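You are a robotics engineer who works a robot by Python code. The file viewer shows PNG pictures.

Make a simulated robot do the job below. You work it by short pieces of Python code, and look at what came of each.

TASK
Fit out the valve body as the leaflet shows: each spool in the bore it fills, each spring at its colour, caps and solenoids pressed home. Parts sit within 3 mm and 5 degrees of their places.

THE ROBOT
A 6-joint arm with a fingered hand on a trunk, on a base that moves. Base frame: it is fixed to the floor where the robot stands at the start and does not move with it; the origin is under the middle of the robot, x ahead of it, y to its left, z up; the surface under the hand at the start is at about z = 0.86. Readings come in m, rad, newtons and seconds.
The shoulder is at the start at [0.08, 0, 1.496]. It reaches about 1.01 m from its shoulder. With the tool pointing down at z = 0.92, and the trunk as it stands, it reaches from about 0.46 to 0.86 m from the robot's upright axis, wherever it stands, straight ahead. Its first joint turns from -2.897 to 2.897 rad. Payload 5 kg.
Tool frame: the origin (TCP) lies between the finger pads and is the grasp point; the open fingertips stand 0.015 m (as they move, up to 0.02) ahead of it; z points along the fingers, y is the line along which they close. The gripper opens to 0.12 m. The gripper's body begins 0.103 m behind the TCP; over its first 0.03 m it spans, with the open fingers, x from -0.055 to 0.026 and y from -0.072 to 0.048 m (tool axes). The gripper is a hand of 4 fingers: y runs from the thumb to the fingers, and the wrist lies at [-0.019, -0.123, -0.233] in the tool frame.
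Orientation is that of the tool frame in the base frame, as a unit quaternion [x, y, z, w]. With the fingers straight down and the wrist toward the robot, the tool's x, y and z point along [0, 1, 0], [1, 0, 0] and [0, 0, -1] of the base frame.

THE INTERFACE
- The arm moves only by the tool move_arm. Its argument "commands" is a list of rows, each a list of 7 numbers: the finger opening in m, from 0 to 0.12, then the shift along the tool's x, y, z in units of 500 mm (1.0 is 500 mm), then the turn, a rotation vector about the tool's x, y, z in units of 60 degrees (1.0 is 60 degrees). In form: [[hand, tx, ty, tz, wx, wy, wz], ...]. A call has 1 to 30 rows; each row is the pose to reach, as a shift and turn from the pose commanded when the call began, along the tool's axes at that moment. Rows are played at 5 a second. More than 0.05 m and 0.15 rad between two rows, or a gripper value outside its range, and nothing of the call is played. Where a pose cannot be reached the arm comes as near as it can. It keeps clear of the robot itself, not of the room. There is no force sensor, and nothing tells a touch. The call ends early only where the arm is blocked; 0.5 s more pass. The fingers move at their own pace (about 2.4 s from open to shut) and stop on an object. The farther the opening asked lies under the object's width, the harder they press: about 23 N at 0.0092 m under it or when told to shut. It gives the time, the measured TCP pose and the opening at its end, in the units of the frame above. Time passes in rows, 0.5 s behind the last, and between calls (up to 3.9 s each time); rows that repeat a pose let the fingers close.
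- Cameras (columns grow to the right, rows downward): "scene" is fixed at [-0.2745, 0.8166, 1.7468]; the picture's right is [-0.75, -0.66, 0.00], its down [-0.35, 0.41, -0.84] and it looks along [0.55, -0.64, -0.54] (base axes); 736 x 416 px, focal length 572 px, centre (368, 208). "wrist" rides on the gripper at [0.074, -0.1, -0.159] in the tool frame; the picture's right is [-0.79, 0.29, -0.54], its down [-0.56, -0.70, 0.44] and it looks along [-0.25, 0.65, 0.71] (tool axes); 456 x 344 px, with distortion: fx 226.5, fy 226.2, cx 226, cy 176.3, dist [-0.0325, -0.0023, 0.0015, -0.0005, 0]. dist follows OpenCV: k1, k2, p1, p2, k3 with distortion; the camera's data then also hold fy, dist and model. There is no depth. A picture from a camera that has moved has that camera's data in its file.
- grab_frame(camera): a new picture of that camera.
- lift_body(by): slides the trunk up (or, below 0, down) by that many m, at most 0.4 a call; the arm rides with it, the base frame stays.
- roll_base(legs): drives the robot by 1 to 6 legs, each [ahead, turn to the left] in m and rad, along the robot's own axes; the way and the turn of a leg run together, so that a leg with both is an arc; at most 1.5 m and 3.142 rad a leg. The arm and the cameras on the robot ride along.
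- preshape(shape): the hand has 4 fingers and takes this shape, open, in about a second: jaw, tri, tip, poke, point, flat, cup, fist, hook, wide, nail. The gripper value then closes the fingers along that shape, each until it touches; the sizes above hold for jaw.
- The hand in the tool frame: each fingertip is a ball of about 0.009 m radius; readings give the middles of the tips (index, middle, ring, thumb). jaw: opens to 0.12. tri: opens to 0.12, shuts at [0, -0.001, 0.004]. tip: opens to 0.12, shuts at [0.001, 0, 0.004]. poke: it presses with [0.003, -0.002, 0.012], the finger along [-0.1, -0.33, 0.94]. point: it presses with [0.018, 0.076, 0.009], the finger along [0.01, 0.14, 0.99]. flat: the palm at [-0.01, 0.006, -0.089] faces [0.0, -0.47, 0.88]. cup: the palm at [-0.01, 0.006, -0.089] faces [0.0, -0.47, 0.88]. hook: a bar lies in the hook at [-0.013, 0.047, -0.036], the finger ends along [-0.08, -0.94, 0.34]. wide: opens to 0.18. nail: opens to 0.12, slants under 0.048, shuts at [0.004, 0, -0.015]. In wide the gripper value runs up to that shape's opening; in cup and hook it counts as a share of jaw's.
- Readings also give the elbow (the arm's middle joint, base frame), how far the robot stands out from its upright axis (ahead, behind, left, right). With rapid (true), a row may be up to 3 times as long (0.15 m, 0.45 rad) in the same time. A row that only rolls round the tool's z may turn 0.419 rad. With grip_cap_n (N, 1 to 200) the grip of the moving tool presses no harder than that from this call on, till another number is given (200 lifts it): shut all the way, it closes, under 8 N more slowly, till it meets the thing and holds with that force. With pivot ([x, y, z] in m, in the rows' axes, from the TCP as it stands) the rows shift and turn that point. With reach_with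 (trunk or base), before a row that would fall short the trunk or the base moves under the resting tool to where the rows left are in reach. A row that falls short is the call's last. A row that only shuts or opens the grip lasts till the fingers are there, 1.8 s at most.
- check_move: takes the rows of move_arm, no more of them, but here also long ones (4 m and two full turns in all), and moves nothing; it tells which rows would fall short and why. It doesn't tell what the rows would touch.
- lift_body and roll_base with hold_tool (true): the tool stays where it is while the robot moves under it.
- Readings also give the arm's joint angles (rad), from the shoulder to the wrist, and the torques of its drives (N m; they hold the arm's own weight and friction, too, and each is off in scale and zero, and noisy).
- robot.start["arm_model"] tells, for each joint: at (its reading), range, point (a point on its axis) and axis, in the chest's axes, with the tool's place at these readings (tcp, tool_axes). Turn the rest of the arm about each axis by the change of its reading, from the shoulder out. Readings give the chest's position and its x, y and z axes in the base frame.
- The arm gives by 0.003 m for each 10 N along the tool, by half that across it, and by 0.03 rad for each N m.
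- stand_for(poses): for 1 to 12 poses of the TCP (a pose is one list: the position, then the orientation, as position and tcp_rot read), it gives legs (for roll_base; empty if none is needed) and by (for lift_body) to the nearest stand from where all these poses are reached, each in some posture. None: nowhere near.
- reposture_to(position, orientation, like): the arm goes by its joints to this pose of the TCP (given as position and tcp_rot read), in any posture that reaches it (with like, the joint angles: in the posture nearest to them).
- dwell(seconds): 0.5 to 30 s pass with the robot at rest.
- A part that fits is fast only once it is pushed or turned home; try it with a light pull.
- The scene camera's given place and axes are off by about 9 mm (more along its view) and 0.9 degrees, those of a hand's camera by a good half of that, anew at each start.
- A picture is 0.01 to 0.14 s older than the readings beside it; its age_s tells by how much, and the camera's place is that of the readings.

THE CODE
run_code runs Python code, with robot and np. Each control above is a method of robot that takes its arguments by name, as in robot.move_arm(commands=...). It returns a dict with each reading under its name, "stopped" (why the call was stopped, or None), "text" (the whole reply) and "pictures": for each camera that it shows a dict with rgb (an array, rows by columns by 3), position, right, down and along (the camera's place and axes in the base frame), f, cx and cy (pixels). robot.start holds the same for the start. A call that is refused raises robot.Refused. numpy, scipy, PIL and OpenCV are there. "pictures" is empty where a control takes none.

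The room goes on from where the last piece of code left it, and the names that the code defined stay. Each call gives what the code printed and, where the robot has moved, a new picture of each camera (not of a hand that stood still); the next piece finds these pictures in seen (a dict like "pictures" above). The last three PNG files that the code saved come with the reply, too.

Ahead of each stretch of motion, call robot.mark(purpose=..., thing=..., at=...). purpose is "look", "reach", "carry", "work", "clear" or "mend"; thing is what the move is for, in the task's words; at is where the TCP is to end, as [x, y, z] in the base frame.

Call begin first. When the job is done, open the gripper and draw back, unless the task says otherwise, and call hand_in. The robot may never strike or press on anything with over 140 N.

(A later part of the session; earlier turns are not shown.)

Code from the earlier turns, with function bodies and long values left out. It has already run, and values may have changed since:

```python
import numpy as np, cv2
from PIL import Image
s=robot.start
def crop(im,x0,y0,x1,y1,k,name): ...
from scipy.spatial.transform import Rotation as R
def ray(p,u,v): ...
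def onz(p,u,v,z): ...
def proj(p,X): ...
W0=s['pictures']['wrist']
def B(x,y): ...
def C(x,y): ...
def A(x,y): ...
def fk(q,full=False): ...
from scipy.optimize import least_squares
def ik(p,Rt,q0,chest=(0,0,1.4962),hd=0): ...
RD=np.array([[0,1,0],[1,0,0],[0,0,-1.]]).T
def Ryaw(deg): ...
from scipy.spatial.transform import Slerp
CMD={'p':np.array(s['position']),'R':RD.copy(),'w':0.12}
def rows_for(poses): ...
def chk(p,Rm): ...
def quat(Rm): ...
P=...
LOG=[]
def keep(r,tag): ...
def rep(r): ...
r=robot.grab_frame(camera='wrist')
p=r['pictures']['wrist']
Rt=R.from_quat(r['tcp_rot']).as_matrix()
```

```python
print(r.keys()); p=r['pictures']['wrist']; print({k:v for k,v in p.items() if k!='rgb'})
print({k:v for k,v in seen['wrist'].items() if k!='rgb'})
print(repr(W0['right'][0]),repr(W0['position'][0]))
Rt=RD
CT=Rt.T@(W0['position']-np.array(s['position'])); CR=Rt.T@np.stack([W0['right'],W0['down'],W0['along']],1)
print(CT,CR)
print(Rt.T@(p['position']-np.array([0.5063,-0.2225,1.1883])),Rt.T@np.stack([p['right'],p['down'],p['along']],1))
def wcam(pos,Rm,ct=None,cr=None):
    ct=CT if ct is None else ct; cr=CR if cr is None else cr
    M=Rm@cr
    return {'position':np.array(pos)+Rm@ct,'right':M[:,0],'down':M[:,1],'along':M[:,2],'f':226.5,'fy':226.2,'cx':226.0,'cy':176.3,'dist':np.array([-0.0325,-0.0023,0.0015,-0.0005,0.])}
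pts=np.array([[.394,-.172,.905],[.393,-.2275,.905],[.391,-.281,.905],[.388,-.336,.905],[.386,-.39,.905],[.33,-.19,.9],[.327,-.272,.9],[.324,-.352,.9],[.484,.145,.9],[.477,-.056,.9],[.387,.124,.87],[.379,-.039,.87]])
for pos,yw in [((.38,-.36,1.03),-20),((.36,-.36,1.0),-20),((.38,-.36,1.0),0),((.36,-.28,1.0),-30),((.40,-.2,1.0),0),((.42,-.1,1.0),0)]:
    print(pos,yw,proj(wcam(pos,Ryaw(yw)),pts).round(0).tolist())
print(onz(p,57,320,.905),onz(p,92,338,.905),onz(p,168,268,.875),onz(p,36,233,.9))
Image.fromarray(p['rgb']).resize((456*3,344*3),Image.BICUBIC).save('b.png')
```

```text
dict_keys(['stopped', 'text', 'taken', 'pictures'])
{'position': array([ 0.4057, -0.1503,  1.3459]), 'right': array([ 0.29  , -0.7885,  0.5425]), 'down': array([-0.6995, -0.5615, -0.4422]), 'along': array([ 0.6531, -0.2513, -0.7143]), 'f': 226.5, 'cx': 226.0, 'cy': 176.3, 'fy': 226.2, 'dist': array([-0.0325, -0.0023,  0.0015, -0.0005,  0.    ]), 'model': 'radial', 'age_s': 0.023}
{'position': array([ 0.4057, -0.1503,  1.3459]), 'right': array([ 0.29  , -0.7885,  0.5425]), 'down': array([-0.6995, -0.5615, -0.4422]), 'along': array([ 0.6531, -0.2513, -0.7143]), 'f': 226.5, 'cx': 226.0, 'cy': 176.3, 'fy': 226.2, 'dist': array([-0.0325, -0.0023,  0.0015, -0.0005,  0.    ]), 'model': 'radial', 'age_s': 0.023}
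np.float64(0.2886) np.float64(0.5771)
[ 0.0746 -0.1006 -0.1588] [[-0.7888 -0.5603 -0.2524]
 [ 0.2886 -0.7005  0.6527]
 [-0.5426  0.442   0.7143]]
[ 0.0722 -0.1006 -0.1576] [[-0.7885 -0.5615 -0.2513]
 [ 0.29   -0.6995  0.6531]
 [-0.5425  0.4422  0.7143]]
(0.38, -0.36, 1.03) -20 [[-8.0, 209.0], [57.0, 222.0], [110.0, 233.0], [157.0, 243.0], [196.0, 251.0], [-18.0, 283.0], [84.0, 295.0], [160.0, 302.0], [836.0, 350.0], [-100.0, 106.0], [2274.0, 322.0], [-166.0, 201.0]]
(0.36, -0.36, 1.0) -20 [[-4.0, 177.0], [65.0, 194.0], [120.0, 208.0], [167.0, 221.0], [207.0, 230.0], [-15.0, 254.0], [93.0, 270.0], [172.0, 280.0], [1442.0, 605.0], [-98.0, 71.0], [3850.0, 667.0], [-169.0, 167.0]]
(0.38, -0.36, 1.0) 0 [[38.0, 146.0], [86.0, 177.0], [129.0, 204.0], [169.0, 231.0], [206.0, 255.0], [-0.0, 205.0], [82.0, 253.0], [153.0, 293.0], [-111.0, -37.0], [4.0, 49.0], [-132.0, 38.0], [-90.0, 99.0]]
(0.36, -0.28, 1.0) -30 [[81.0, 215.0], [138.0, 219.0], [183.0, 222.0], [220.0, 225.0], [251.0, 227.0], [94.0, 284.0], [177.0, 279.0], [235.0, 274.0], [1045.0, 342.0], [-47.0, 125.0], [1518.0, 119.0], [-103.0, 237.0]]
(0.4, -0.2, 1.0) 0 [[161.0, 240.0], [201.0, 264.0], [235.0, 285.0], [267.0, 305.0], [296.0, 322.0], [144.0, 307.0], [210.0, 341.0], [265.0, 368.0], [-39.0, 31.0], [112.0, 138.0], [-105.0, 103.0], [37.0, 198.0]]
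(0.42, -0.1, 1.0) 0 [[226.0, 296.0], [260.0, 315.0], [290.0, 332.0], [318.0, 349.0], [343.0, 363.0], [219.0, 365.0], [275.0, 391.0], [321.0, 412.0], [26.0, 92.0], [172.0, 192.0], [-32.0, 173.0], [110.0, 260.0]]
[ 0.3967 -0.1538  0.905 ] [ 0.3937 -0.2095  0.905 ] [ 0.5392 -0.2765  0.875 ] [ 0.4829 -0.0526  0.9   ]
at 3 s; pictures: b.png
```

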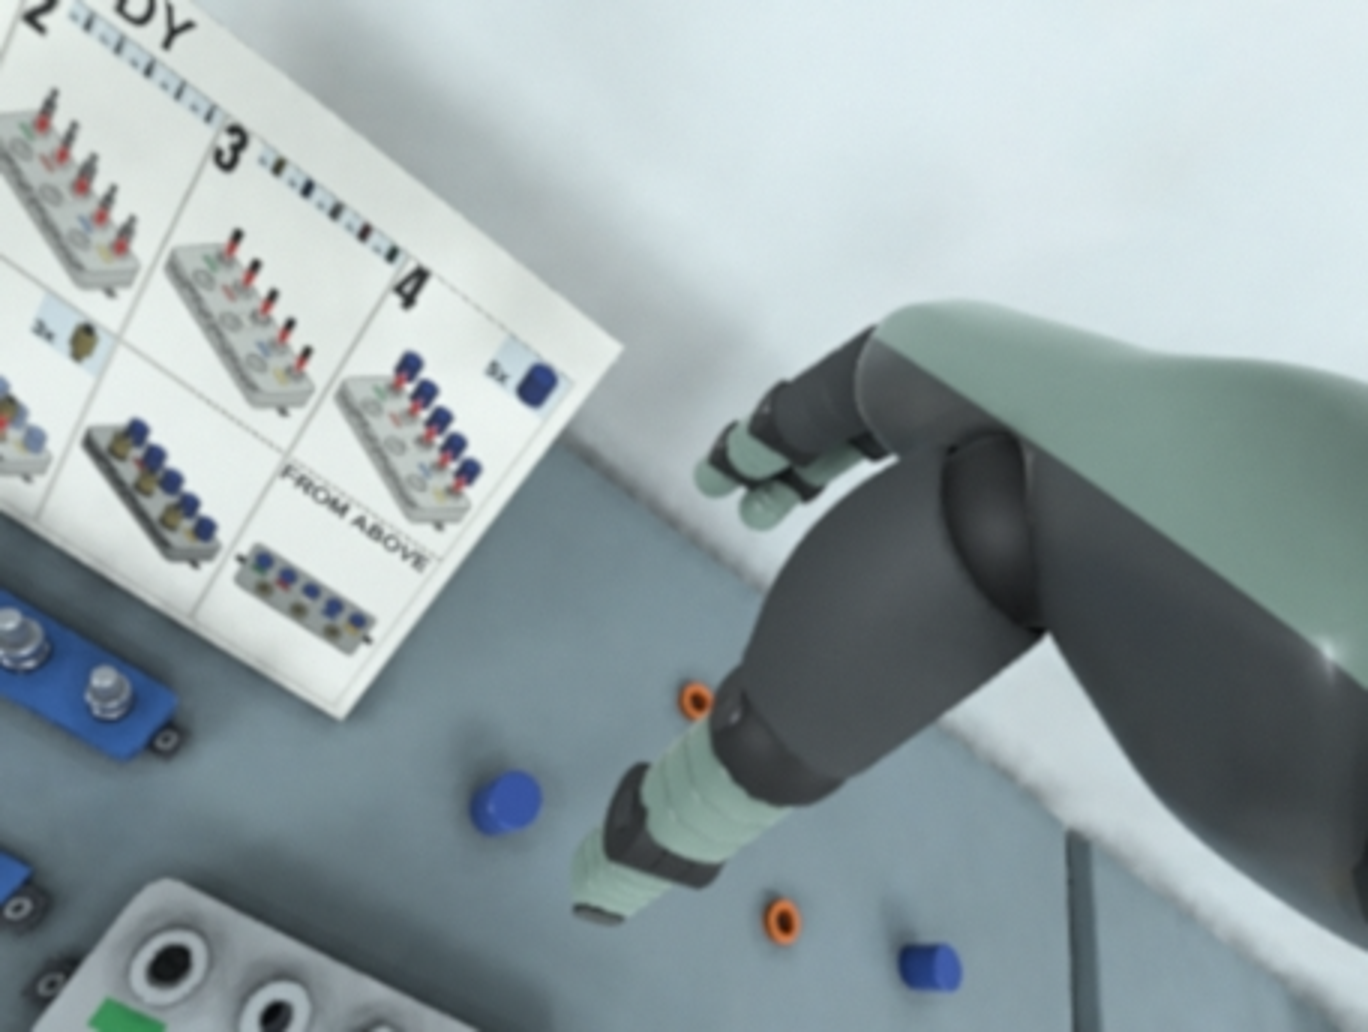

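```python
from scipy.interpolate import PchipInterpolator
def plan(wps,vmax=0.042,wmax=0.12,v0=0.012,v1=0.006,acc=0.014,blend=0.02):
    """wps: list of (p,R,w). polyline with rounded corners, eased."""
    P=[CMD['p']]+[np.array(w[0],float) for w in wps]; Rs=[CMD['R']]+[w[1] for w in wps]; Ws=[CMD['w']]+[w[2] for w in wps]
    L=[0]
    for i in range(1,len(P)):
        a=np.linalg.norm(R.from_matrix(Rs[i-1].T@Rs[i]).as_rotvec())
        L.append(L[-1]+max(np.linalg.norm(P[i]-P[i-1]),a*vmax/wmax,1e-4))
    L=np.array(L); P=np.array(P); sl=Slerp(L,R.from_matrix(np.array(Rs)))
    def lin(t): return np.array([np.interp(t,L,P[:,k]) for k in range(3)])
    def pos(t):
        for i in range(1,len(P)-1):
            b=min(blend,(L[i]-L[i-1])*.5,(L[i+1]-L[i])*.5)
            if abs(t-L[i])<b:
                u=(t-L[i]+b)/(2*b); return (1-u)**2*lin(L[i]-b)+2*u*(1-u)*P[i]+u*u*lin(L[i]+b)
        return lin(t)
    T=L[-1]; n=1
    while True:
        st=np.array([min(vmax,v0+acc*i,v1+acc*(n-1-i)) for i in range(n)])
        if st.sum()>=T-1e-9: break
        n+=1
    ts=np.minimum(np.cumsum(st*T/st.sum()),T); ts[-1]=T
    return [(pos(t),sl(t).as_matrix(),float(np.interp(t,L,Ws))) for t in ts]
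def play(poses,tag='',quiet=False,**kw):
    r=None
    for i in range(0,len(poses),30):
        ch=poses[i:i+30]
        r=robot.move_arm(commands=rows_for(ch),**kw)
        CMD['p'],CMD['R'],CMD['w']=np.array(ch[-1][0],float),ch[-1][1].copy(),ch[-1][2]
        if r['stopped']: print('STOPPED',r['text']); break
    e=keep(r,tag)
    if not quiet: rep(r)
    return e
def go(wps,tag='',**kw):
    pk={k:kw.pop(k) for k in list(kw) if k in('vmax','wmax','v0','v1','acc','blend')}
    return play(plan(wps,**pk),tag,**kw)
def show(e,name='w.png',k=3,cam='wrist'):
    im=e['pictures'][cam]['rgb']; Image.fromarray(im).resize((im.shape[1]*k,im.shape[0]*k),Image.BICUBIC).save(name)
CMD['p']=np.array([0.5070,-0.2242,1.1878]); CMD['R']=R.from_euler('z',-0.0013).as_matrix()@RD; CMD['w']=0.12
LOG.append({'tag':'afterroll','pictures':{'wrist':p},'cmd':(CMD['p'].copy(),CMD['R'].copy(),.12),'fingertips':[[0.0108, 0.068, 0.004], [-0.0105, 0.0687, 0.0053], [-0.0328, -0.0089, -0.0591], [0.0002, -0.0699, 0.0025]]})
robot.mark(purpose='look',thing='bores of the valve body',at=[0.385,-0.325,0.995])
e=go([((0.385,-0.325,0.995),Ryaw(0),0.034)],'look1')
print(e['fingertips'],e['joint angles'],e['chest position'],e['pictures']['wrist']['position'])
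show(e)
```

```text
t 5.3 stopped None pos [0.3867, -0.3229, 0.9961] err mm [1.7 2.1 1.1] rot err deg [ 0.  0. -0.] w 0.0366
Traceback (most recent call last):
  File "code9", line 44, in <module>
    print(e['fingertips'],e['joint angles'],e['chest position'],e['pictures']['wrist']['position'])
                                                                ~~~~~~~~~~~~~^^^^^^^^^
KeyError: 'wrist'
at 5 s; pictures: scene, wrist
```

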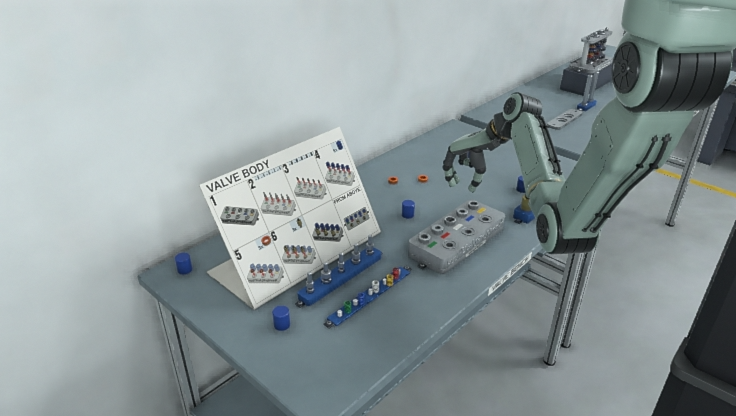

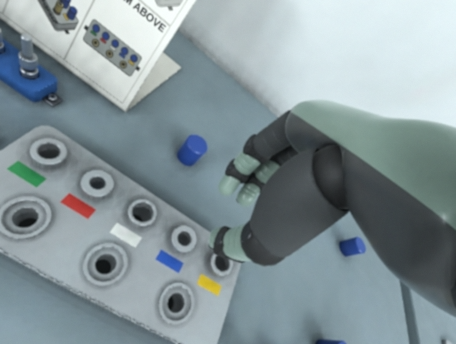

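```python
def snap(e):
    e['pictures']={'wrist':robot.grab_frame(camera='wrist')['pictures']['wrist'],'scene':robot.grab_frame(camera='scene')['pictures']['scene']}
    return e
def keep(r,tag):
    e={k:r[k] for k in r if k not in('text',)}
    e['tag']=tag; e['cmd']=(CMD['p'].copy(),CMD['R'].copy(),CMD['w'])
    snap(e); LOG.append(e); return e
e=snap(LOG[-1])
print(e['fingertips'],e['joint angles'],e['chest position'],e['pictures']['wrist']['position'])
print(RD.T@(e['pictures']['wrist']['position']-np.array(e['position'])))
show(e)
def cropn(im,x0,y0,x1,y1,k,name):
    x0,y0=max(int(x0),0),max(int(y0),0); x1,y1=min(int(x1),im.shape[1]),min(int(y1),im.shape[0])
    Image.fromarray(im[y0:y1,x0:x1]).resize(((x1-x0)*k,(y1-y0)*k),Image.BICUBIC).save(name)
cropn(e['pictures']['wrist']['rgb'],0,120,250,335,6,'a.png')
```

```text
[[0.0108, 0.0249, 0.0048], [-0.0113, 0.0256, 0.0042], [-0.0327, -0.0085, -0.0662], [0.0, -0.0261, 0.0031]] [0.77, 0.328, 0.0, 1.67, 0.433, -1.508, -0.688] [-0.1714, -0.0001, 1.4955] [ 0.2851 -0.2499  1.1544]
[ 0.073  -0.1016 -0.1583]
at 5 s; pictures: w.png, a.png
```

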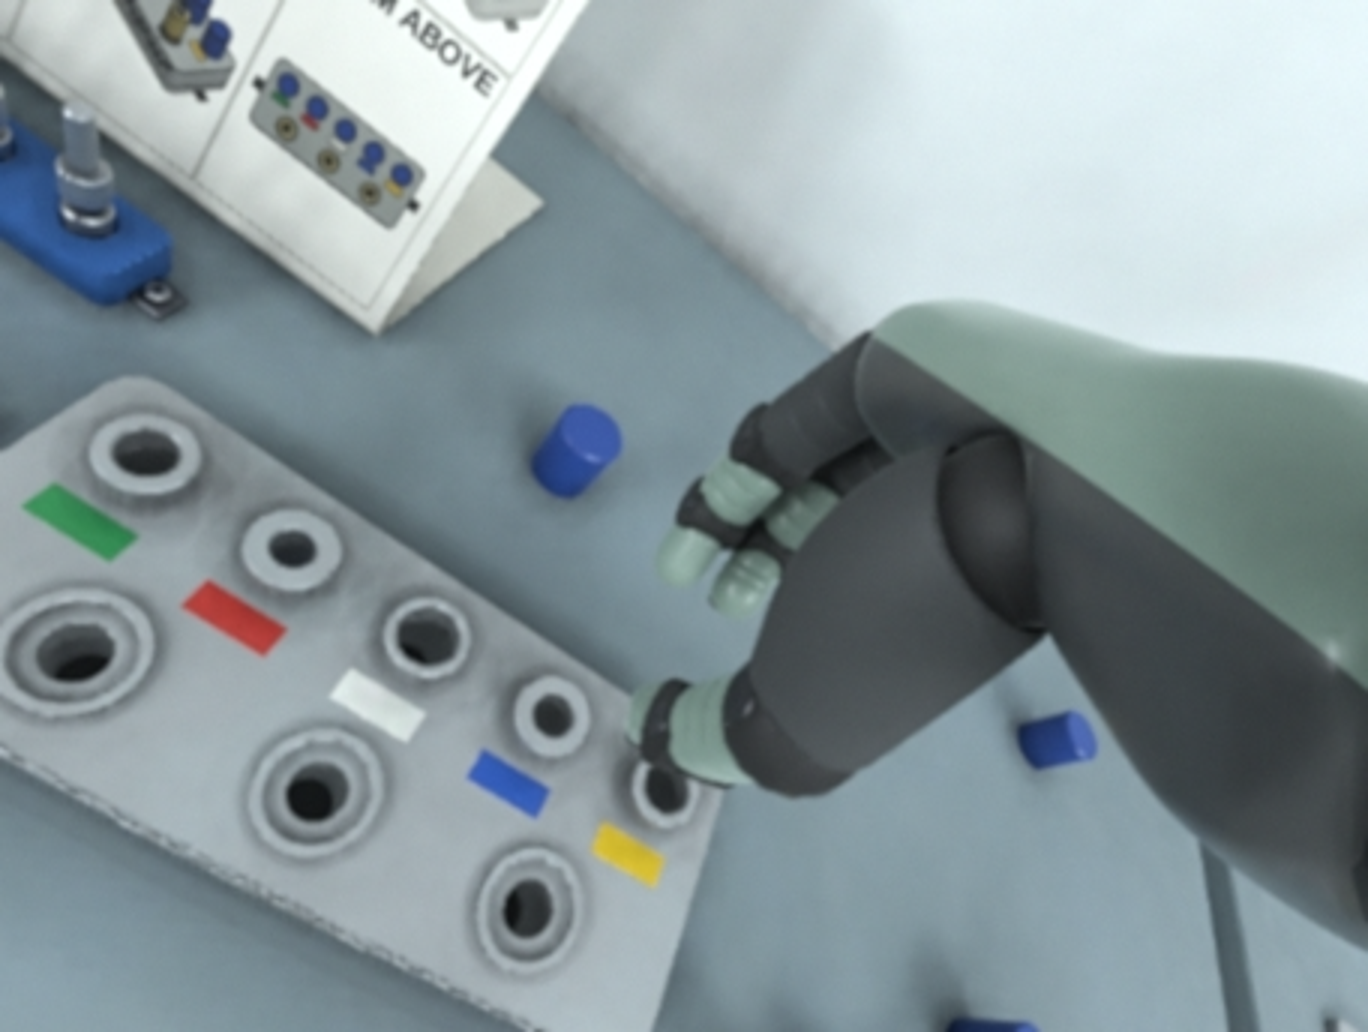

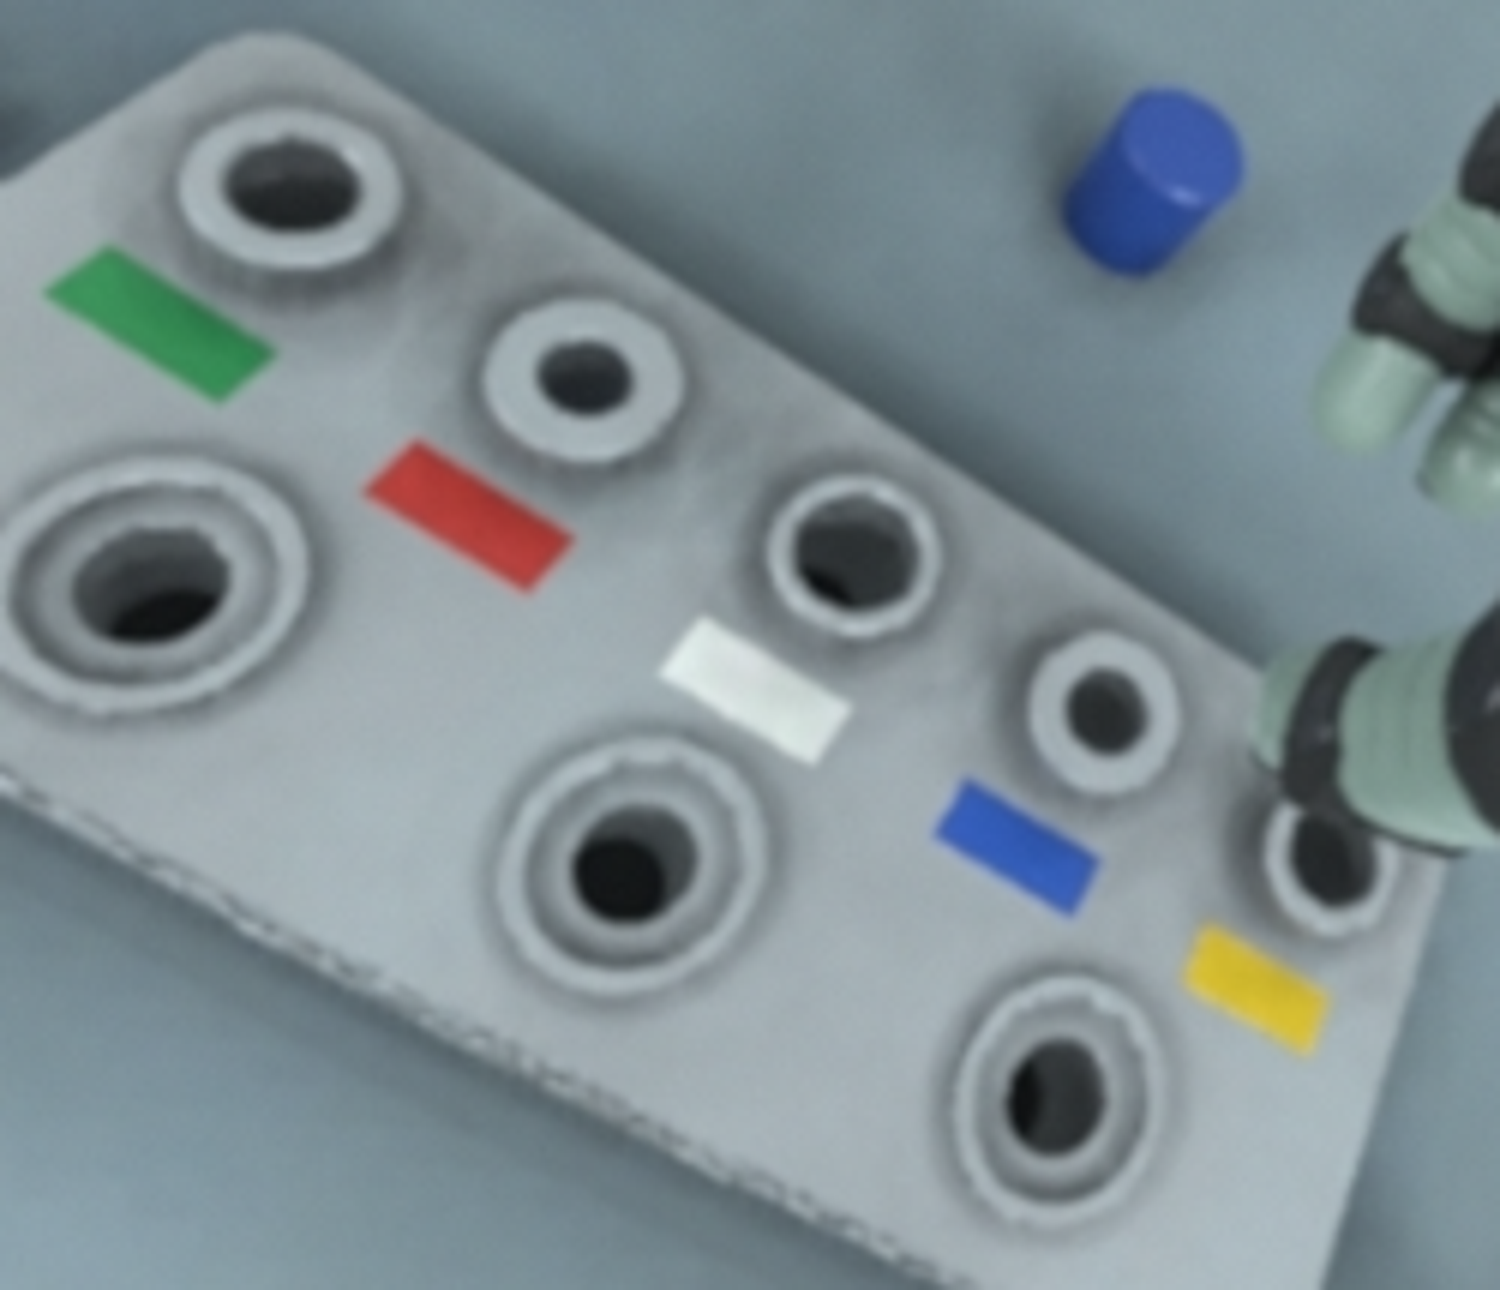

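```python
pts=np.array([[.397,-.157,.912],[.395,-.212,.912],[.393,-.267,.912],[.391,-.322,.912],[.389,-.377,.912],[.49,.147,.92],[.488,.097,.92],[.486,.047,.92],[.484,-.003,.92],[.483,-.053,.92],[.39,.124,.87],[.385,-.039,.87]])
for pos,yw in [((.40,-.22,.995),30),((.40,-.18,.995),30),((.42,-.15,.995),30),((.43,-.12,.995),30),((.45,-.06,.995),15),((.47,-.06,.995),0)]:
    print(pos,yw,proj(wcam(pos,Ryaw(yw)),pts).round(0).tolist(),chk(pos,Ryaw(yw))[:40])
```

```text
(0.4, -0.22, 0.995) 30 [[158.0, 199.0], [181.0, 241.0], [205.0, 285.0], [231.0, 331.0], [258.0, 378.0], [115.0, 14.0], [128.0, 37.0], [142.0, 61.0], [157.0, 86.0], [174.0, 113.0], [48.0, 48.0], [95.0, 139.0]] every row is in reach
fingertips at the 
(0.4, -0.18, 0.995) 30 [[175.0, 229.0], [200.0, 272.0], [225.0, 317.0], [252.0, 364.0], [279.0, 411.0], [126.0, 32.0], [140.0, 56.0], [155.0, 81.0], [171.0, 107.0], [188.0, 135.0], [60.0, 69.0], [109.0, 164.0]] every row is in reach
fingertips at the 
(0.42, -0.15, 0.995) 30 [[175.0, 262.0], [201.0, 309.0], [228.0, 358.0], [256.0, 407.0], [285.0, 456.0], [123.0, 45.0], [138.0, 71.0], [154.0, 98.0], [170.0, 126.0], [188.0, 156.0], [52.0, 86.0], [105.0, 189.0]] every row is in reach
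fingertips at the 
(0.43, -0.12, 0.995) 30 [[182.0, 293.0], [210.0, 342.0], [238.0, 393.0], [267.0, 443.0], [296.0, 491.0], [126.0, 60.0], [142.0, 87.0], [158.0, 116.0], [176.0, 146.0], [195.0, 177.0], [53.0, 104.0], [108.0, 213.0]] every row is in reach
fingertips at the 
(0.45, -0.06, 0.995) 15 [[224.0, 349.0], [259.0, 384.0], [292.0, 416.0], [323.0, 445.0], [351.0, 471.0], [89.0, 95.0], [118.0, 127.0], [146.0, 158.0], [174.0, 189.0], [203.0, 219.0], [16.0, 173.0], [122.0, 284.0]] every row is in reach
fingertips at the 
(0.47, -0.06, 0.995) 0 [[237.0, 351.0], [275.0, 370.0], [308.0, 386.0], [338.0, 400.0], [364.0, 412.0], [23.0, 120.0], [69.0, 151.0], [112.0, 180.0], [153.0, 206.0], [190.0, 230.0], [-40.0, 233.0], [121.0, 318.0]] every row is in reach
fingertips at the
at 5 s; pictures: scene, wrist
```

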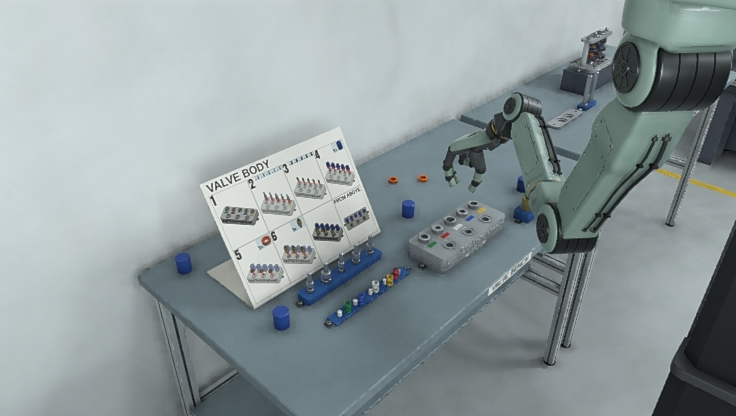

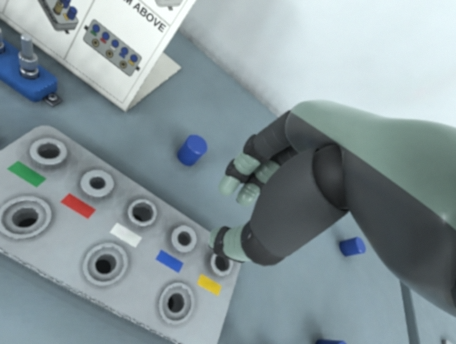

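```python
robot.mark(purpose='reach',thing='spool nearest the valve body',at=[0.47,-0.07,0.99])
e=go([((0.41,-0.215,0.995),Ryaw(30),0.034)],'look2'); show(e,'a.png')
print(e['pictures']['wrist']['position'],e['fingertips'])
e=go([((0.468,-0.085,0.99),Ryaw(0),0.034)],'look3'); show(e,'b.png')
print(e['pictures']['wrist']['position'],e['fingertips'])
```

```text
t 7.3 stopped None pos [0.4104, -0.2143, 0.994] err mm [ 0.4  0.7 -1. ] rot err deg [-0.14  0.21  0.25] w 0.0334
[ 0.2873 -0.2012  1.1525] [[0.0106, 0.0263, 0.0058], [-0.0113, 0.0256, 0.0042], [-0.0331, -0.0079, -0.0649], [0.0006, -0.0276, 0.0036]]
t 9.3 stopped None pos [0.4701, -0.0824, 0.9898] err mm [ 2.1  2.6 -0.2] rot err deg [0.   0.16 0.08] w 0.0334
[ 0.3678 -0.0097  1.1495] [[0.0106, 0.0263, 0.0058], [-0.0113, 0.0256, 0.0042], [-0.0331, -0.0079, -0.0649], [0.0006, -0.0276, 0.0036]]
at 9 s; pictures: scene, wrist, a.png, b.png
```

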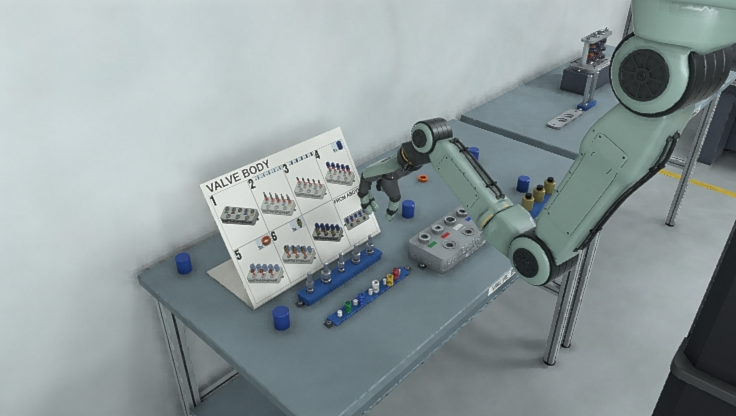

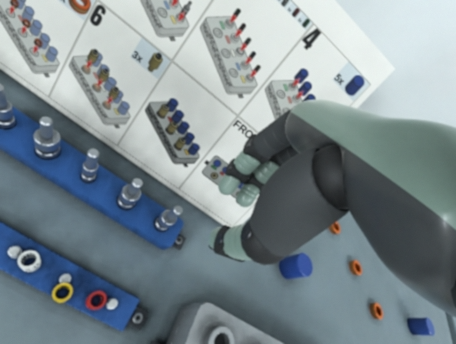

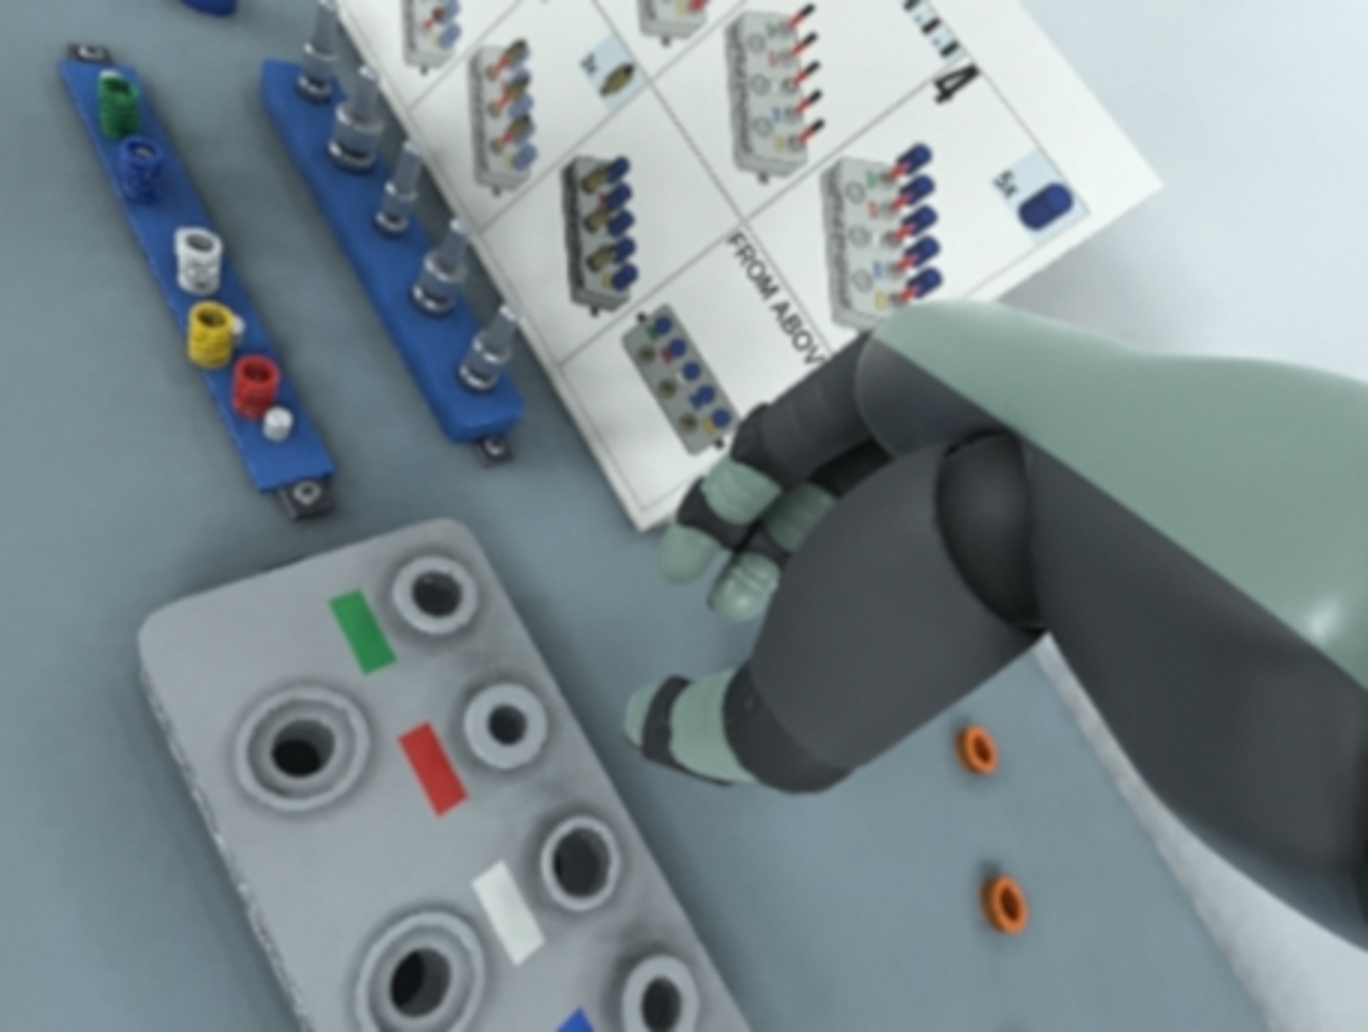

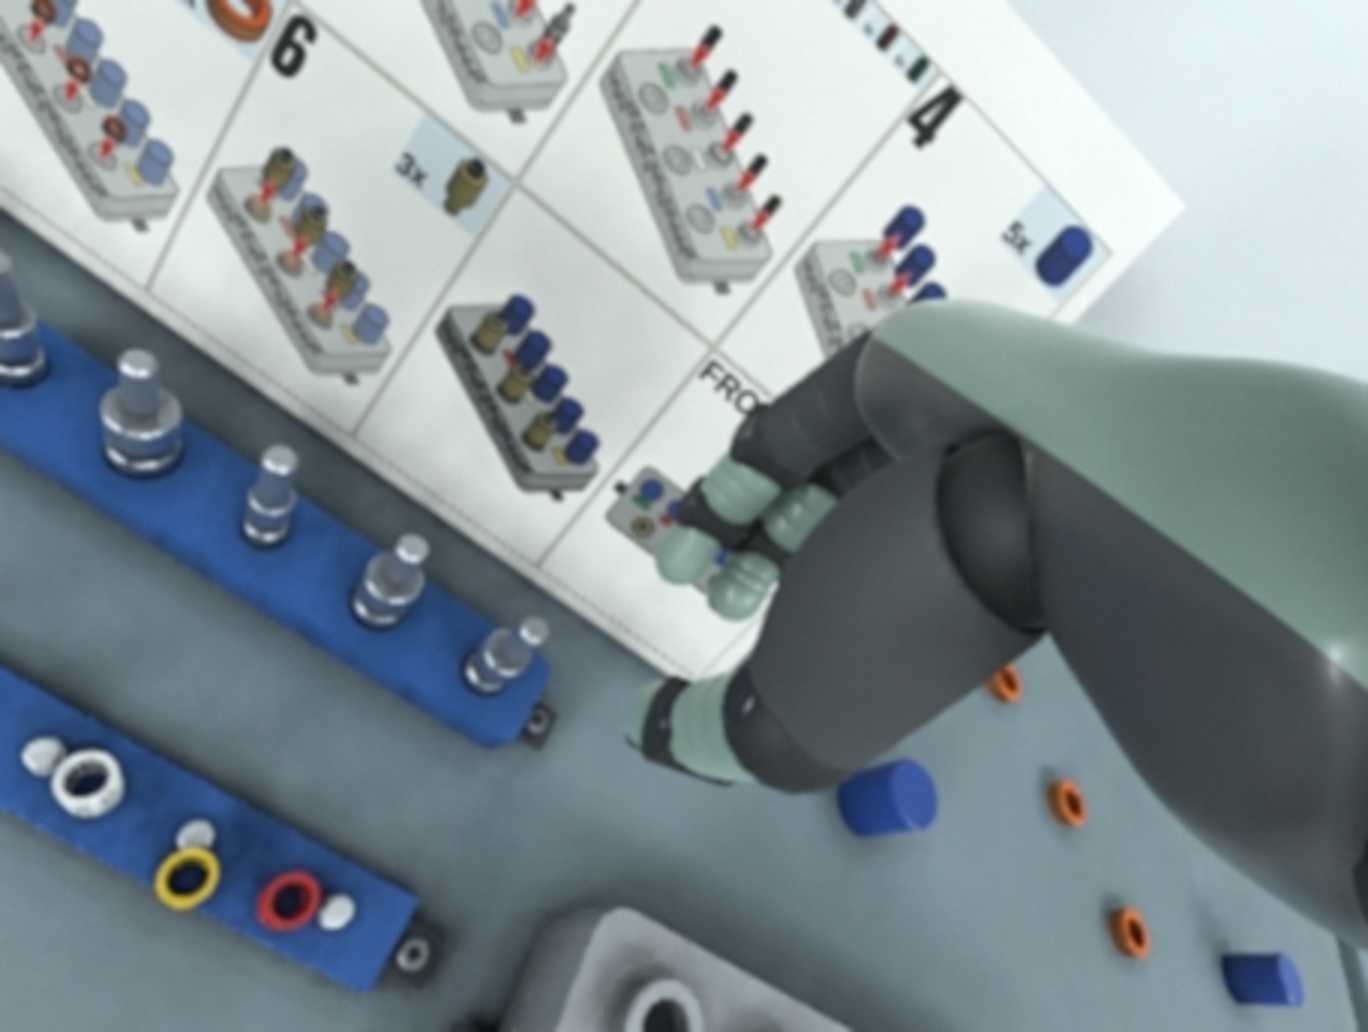

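```python
print([l['tag'] for l in LOG])
V={l['tag']:l for l in LOG}
picks={
'start':{'ltr':(453,606),'lbr':(139,1021),'ring1':(631,917),'x34':(6,731)},
'afterroll':{'lbr':(341,718),'ltr':(623,348),'bg':(169,966),'br':(277,1014),'sp5':(102,678),'sp4':(8,622),'rb':(166,738),'sb':(18,907),'ring1':(697,700),'ring3':(783,921),'capA':(516,797),'x34':(283,455),'b78':(190,616),'x23':(122,343),'b67':(38,518)},
'look1':{'lbr':(378,333),'bg':(146,453),'br':(292,549),'bw':(427,637),'bb':(553,715),'g1':(55,484),'g2':(138,536),'g3':(110,560),'g4':(22,506),'r1':(209,580),'r2':(287,629),'r3':(265,657),'r4':(181,606),'w1':(352,669),'w2':(426,715),'w3':(407,743),'w4':(329,695),'sp5':(78,113),'rb':(156,293),'capA':(591,433),'b78':(192,177)},
'look2':{'lbr':(641,530),'ltr':(1163,185),'bg':(434,594),'br':(505,725),'bw':(580,863),'bb':(661,1004),'g1':(361,590),'g2':(396,660),'g3':(366,674),'g4':(329,599),'r1':(429,722),'r2':(467,797),'r3':(441,816),'r4':(398,737),'w1':(502,861),'w2':(543,941),'w3':(517,965),'w4':(471,880),'sp5':(509,314),'sp4':(457,227),'sp3':(411,146),'sp2':(368,72),'rb':(491,447),'sb':(306,492),'peg5':(278,420),'sr':(256,372),'sy':(210,319),'sw':(198,243),'ring2':(977,749),'ring3':(1005,905),'x34':(742,222),'b78':(561,363),'x23':(650,77),'b67':(483,229)},
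'look3':{'ltr':(1186,206),'sp5':(533,632),'sp4':(411,549),'sp3':(280,461),'sp2':(138,364),'rb':(537,719),'sb':(412,953),'peg5':(337,911),'sr':(289,899),'sy':(187,878),'sw':(86,781),'bg':(664,1017),'capA':(912,795),'ring1':(1006,683),'ring2':(1068,802),'ring3':(1130,931),'x34':(711,346),'b78':(540,565),'x23':(516,184),'b67':(355,434)}}
def tri(rays):
    A_=np.zeros((3,3)); b=np.zeros(3)
    for o,d in rays: M=np.eye(3)-np.outer(d,d); A_+=M; b+=M@o
    return np.linalg.solve(A_,b)
CT0=np.array([0.074,-0.1003,-0.159]); CR0=R.from_matrix(CR).as_matrix()
tags=list(picks); names=sorted({n for t in picks for n in picks[t] if sum(n in picks[u] for u in picks)>1})
def basepose(t): return V[t]['cmd'][0],V[t]['cmd'][1]
X0=np.array([tri([ray(wcam(*basepose(t),CT0,CR0),picks[t][n][0]/3,picks[t][n][1]/3) for t in tags if n in picks[t]]) for n in names])
def unpack(x):
    ct=CT0+x[:3]; cr=R.from_rotvec(x[3:6]).as_matrix()@CR0
    cams={}
    for i,t in enumerate(tags):
        p_,R_=basepose(t); d=x[6+6*i:12+6*i]
        cams[t]=wcam(p_+d[:3],R.from_rotvec(d[3:]).as_matrix()@R_,ct,cr)
    return ct,cr,cams,x[6+6*len(tags):].reshape(-1,3)
def res(x,pr=False):
    ct,cr,cams,X=unpack(x); out=[x[:3]/0.004,x[3:6]/0.007]
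    for i,t in enumerate(tags):
        d=x[6+6*i:12+6*i]; out+=[d[:3]/(0.0015 if t=='start' else 0.0008),d[3:]/0.003]
        ns=[n for n in picks[t] if n in names]
        e_=proj(cams[t],X[[names.index(n) for n in ns]])-np.array([picks[t][n] for n in ns])/3
        if pr: print(t,d[:3]*1000,np.degrees(d[3:]),{n:v.round(1).tolist() for n,v in zip(ns,e_) if np.abs(v).max()>0.7},e_.std())
        out.append(e_.ravel()/0.4)
    return np.concatenate(out)
sol=least_squares(res,np.r_[np.zeros(6+6*len(tags)),X0.ravel()],loss='soft_l1',f_scale=2,x_scale=1e-3)
res(sol.x,True); ct,cr,cams,X=unpack(sol.x)
sd=np.sqrt(np.diag(np.linalg.inv(sol.jac.T@sol.jac)))
print(ct,sol.x[:3]*1000,np.degrees(sol.x[3:6]),sd[:3]*1000,np.degrees(sd[3:6]))
for n,x in zip(names,X): print(n,x)
for t in ['start','look1','look2']:
    print(t,proj(wcam([0,0,0],np.eye(3),ct,cr),np.array(V[t]['fingertips'])[[0,1,3]])*3,proj(wcam([0,0,0],np.eye(3),CT0,CR0),np.array(V[t]['fingertips'])[[0,1,3]])*3)
```

```text
['start', 'w1', 'afterroll', 'look1', 'look2', 'look3']
start [-0.5175 -0.4938 -0.9949] [ 0.1123 -0.1214  0.0767] {} 0.15835782785418936
afterroll [-0.0045 -0.1009  0.4314] [-0.008   0.1275  0.0576] {'ring1': [0.1, 0.9], 'ring3': [-34.4, -2.4], 'capA': [-0.1, 1.0], 'x34': [1.0, -0.1], 'x23': [-1.1, -0.6]} 6.218896107429766
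look1 [0.1916 0.4868 0.325 ] [ 0.2378 -0.2255 -0.0454] {'lbr': [-0.7, -0.2]} 0.2234038286855153
look2 [ 0.0685 -0.5466 -0.8557] [-0.0812  0.0752 -0.0429] {'ltr': [0.2, -0.8], 'bg': [0.9, -0.2], 'sp4': [0.7, 0.2], 'rb': [0.9, -0.4], 'ring2': [-6.2, 0.3], 'ring3': [-0.5, 2.0], 'x23': [-0.5, 1.6]} 0.8677880385814166
look3 [-0.1094  0.2957  0.2929] [-0.3788  0.1215 -0.0378] {'rb': [-1.0, 0.2], 'bg': [-1.0, 3.6], 'ring2': [2.1, -0.9], 'ring3': [9.5, -0.5], 'x23': [1.1, -0.1]} 1.668487128750394
[ 0.0749 -0.1125 -0.159 ] [  0.8671 -12.2041   0.0272] [0.422  0.0679 0.0349] [1.9571 2.3181 3.9984] [0.2244 0.2075 0.2145]
b67 [0.5367 0.0507 0.8759]
b78 [ 0.5313 -0.049   0.876 ]
bb [ 0.3748 -0.3156  0.915 ]
bg [ 0.3803 -0.1532  0.9169]
br [ 0.3788 -0.207   0.9143]
bw [ 0.3753 -0.2609  0.9168]
capA [ 0.5221 -0.2746  0.9007]
g1 [ 0.3614 -0.1377  0.9044]
g2 [ 0.36   -0.1666  0.9047]
g3 [ 0.349  -0.1663  0.9048]
g4 [ 0.3512 -0.1354  0.9014]
lbr [ 0.5251 -0.1563  0.865 ]
ltr [ 0.6738 -0.1624  1.1257]
peg5 [ 0.3759 -0.0474  0.8775]
r1 [ 0.3597 -0.1916  0.9035]
r2 [ 0.3581 -0.2209  0.9039]
r3 [ 0.347  -0.2211  0.9041]
r4 [ 0.3485 -0.1906  0.9022]
rb [ 0.4694 -0.0821  0.8664]
ring1 [ 0.669  -0.3918  0.8738]
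ring2 [ 0.5348 -0.3275  0.9575]
ring3 [ 0.4906 -0.3754  0.9661]
sb [ 0.3747 -0.0785  0.8682]
sp2 [0.4746 0.0979 0.9345]
sp3 [0.4724 0.0484 0.9349]
sp4 [ 0.4717 -0.0005  0.9329]
sp5 [ 0.4697 -0.0505  0.9333]
sr [ 0.3726 -0.0311  0.8905]
sw [0.3769 0.0351 0.8927]
sy [ 0.3667 -0.003   0.8911]
w1 [ 0.358  -0.246   0.9017]
w2 [ 0.3571 -0.2765  0.8998]
w3 [ 0.3449 -0.2755  0.9028]
w4 [ 0.3468 -0.2448  0.9005]
x23 [0.6006 0.0481 0.9863]
x34 [ 0.5983 -0.0498  0.9844]
start [[726.4199 479.3544]
 [768.7837 511.7162]
 [616.9326 867.7292]] [[712.9131 504.2653]
 [756.9306 537.0959]
 [592.2006 925.0269]]
look1 [[685.2501 561.6323]
 [738.515  595.2918]
 [667.0739 712.8956]] [[668.8802 592.4964]
 [724.4891 626.6679]
 [647.7313 755.2485]]
look2 [[685.2791 560.0695]
 [738.515  595.2918]
 [662.8246 716.9557]] [[669.0116 590.6651]
 [724.4891 626.6679]
 [643.2246 759.6581]]
at 9 s; pictures: none, as the robot has not moved
```

```python
for t,uvs in [('afterroll',[(697,700),(783,921)]),('look2',[(977,749),(1005,905)]),('look3',[(1006,683),(1068,802),(1130,931)]),('start',[(631,917)])]:
    print(t,[onz(cams[t],u/3,v/3,.87).round(3).tolist() for u,v in uvs])
im=V['look3']['pictures']['wrist']['rgb']
cropn(im,0,80,200,260,7,'a.png')
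cropn(im,0,230,150,335,9,'b.png')
cropn(V['look2']['pictures']['wrist']['rgb'],10,0,190,180,7,'c.png')
```

```text
afterroll [[0.673, -0.393, 0.87], [0.545, -0.526, 0.87]]
look2 [[0.669, -0.392, 0.87], [0.605, -0.461, 0.87]]
look3 [[0.672, -0.397, 0.87], [0.611, -0.465, 0.87], [0.547, -0.529, 0.87]]
start [[0.67, -0.394, 0.87]]
at 9 s; pictures: a.png, b.png, c.png
```

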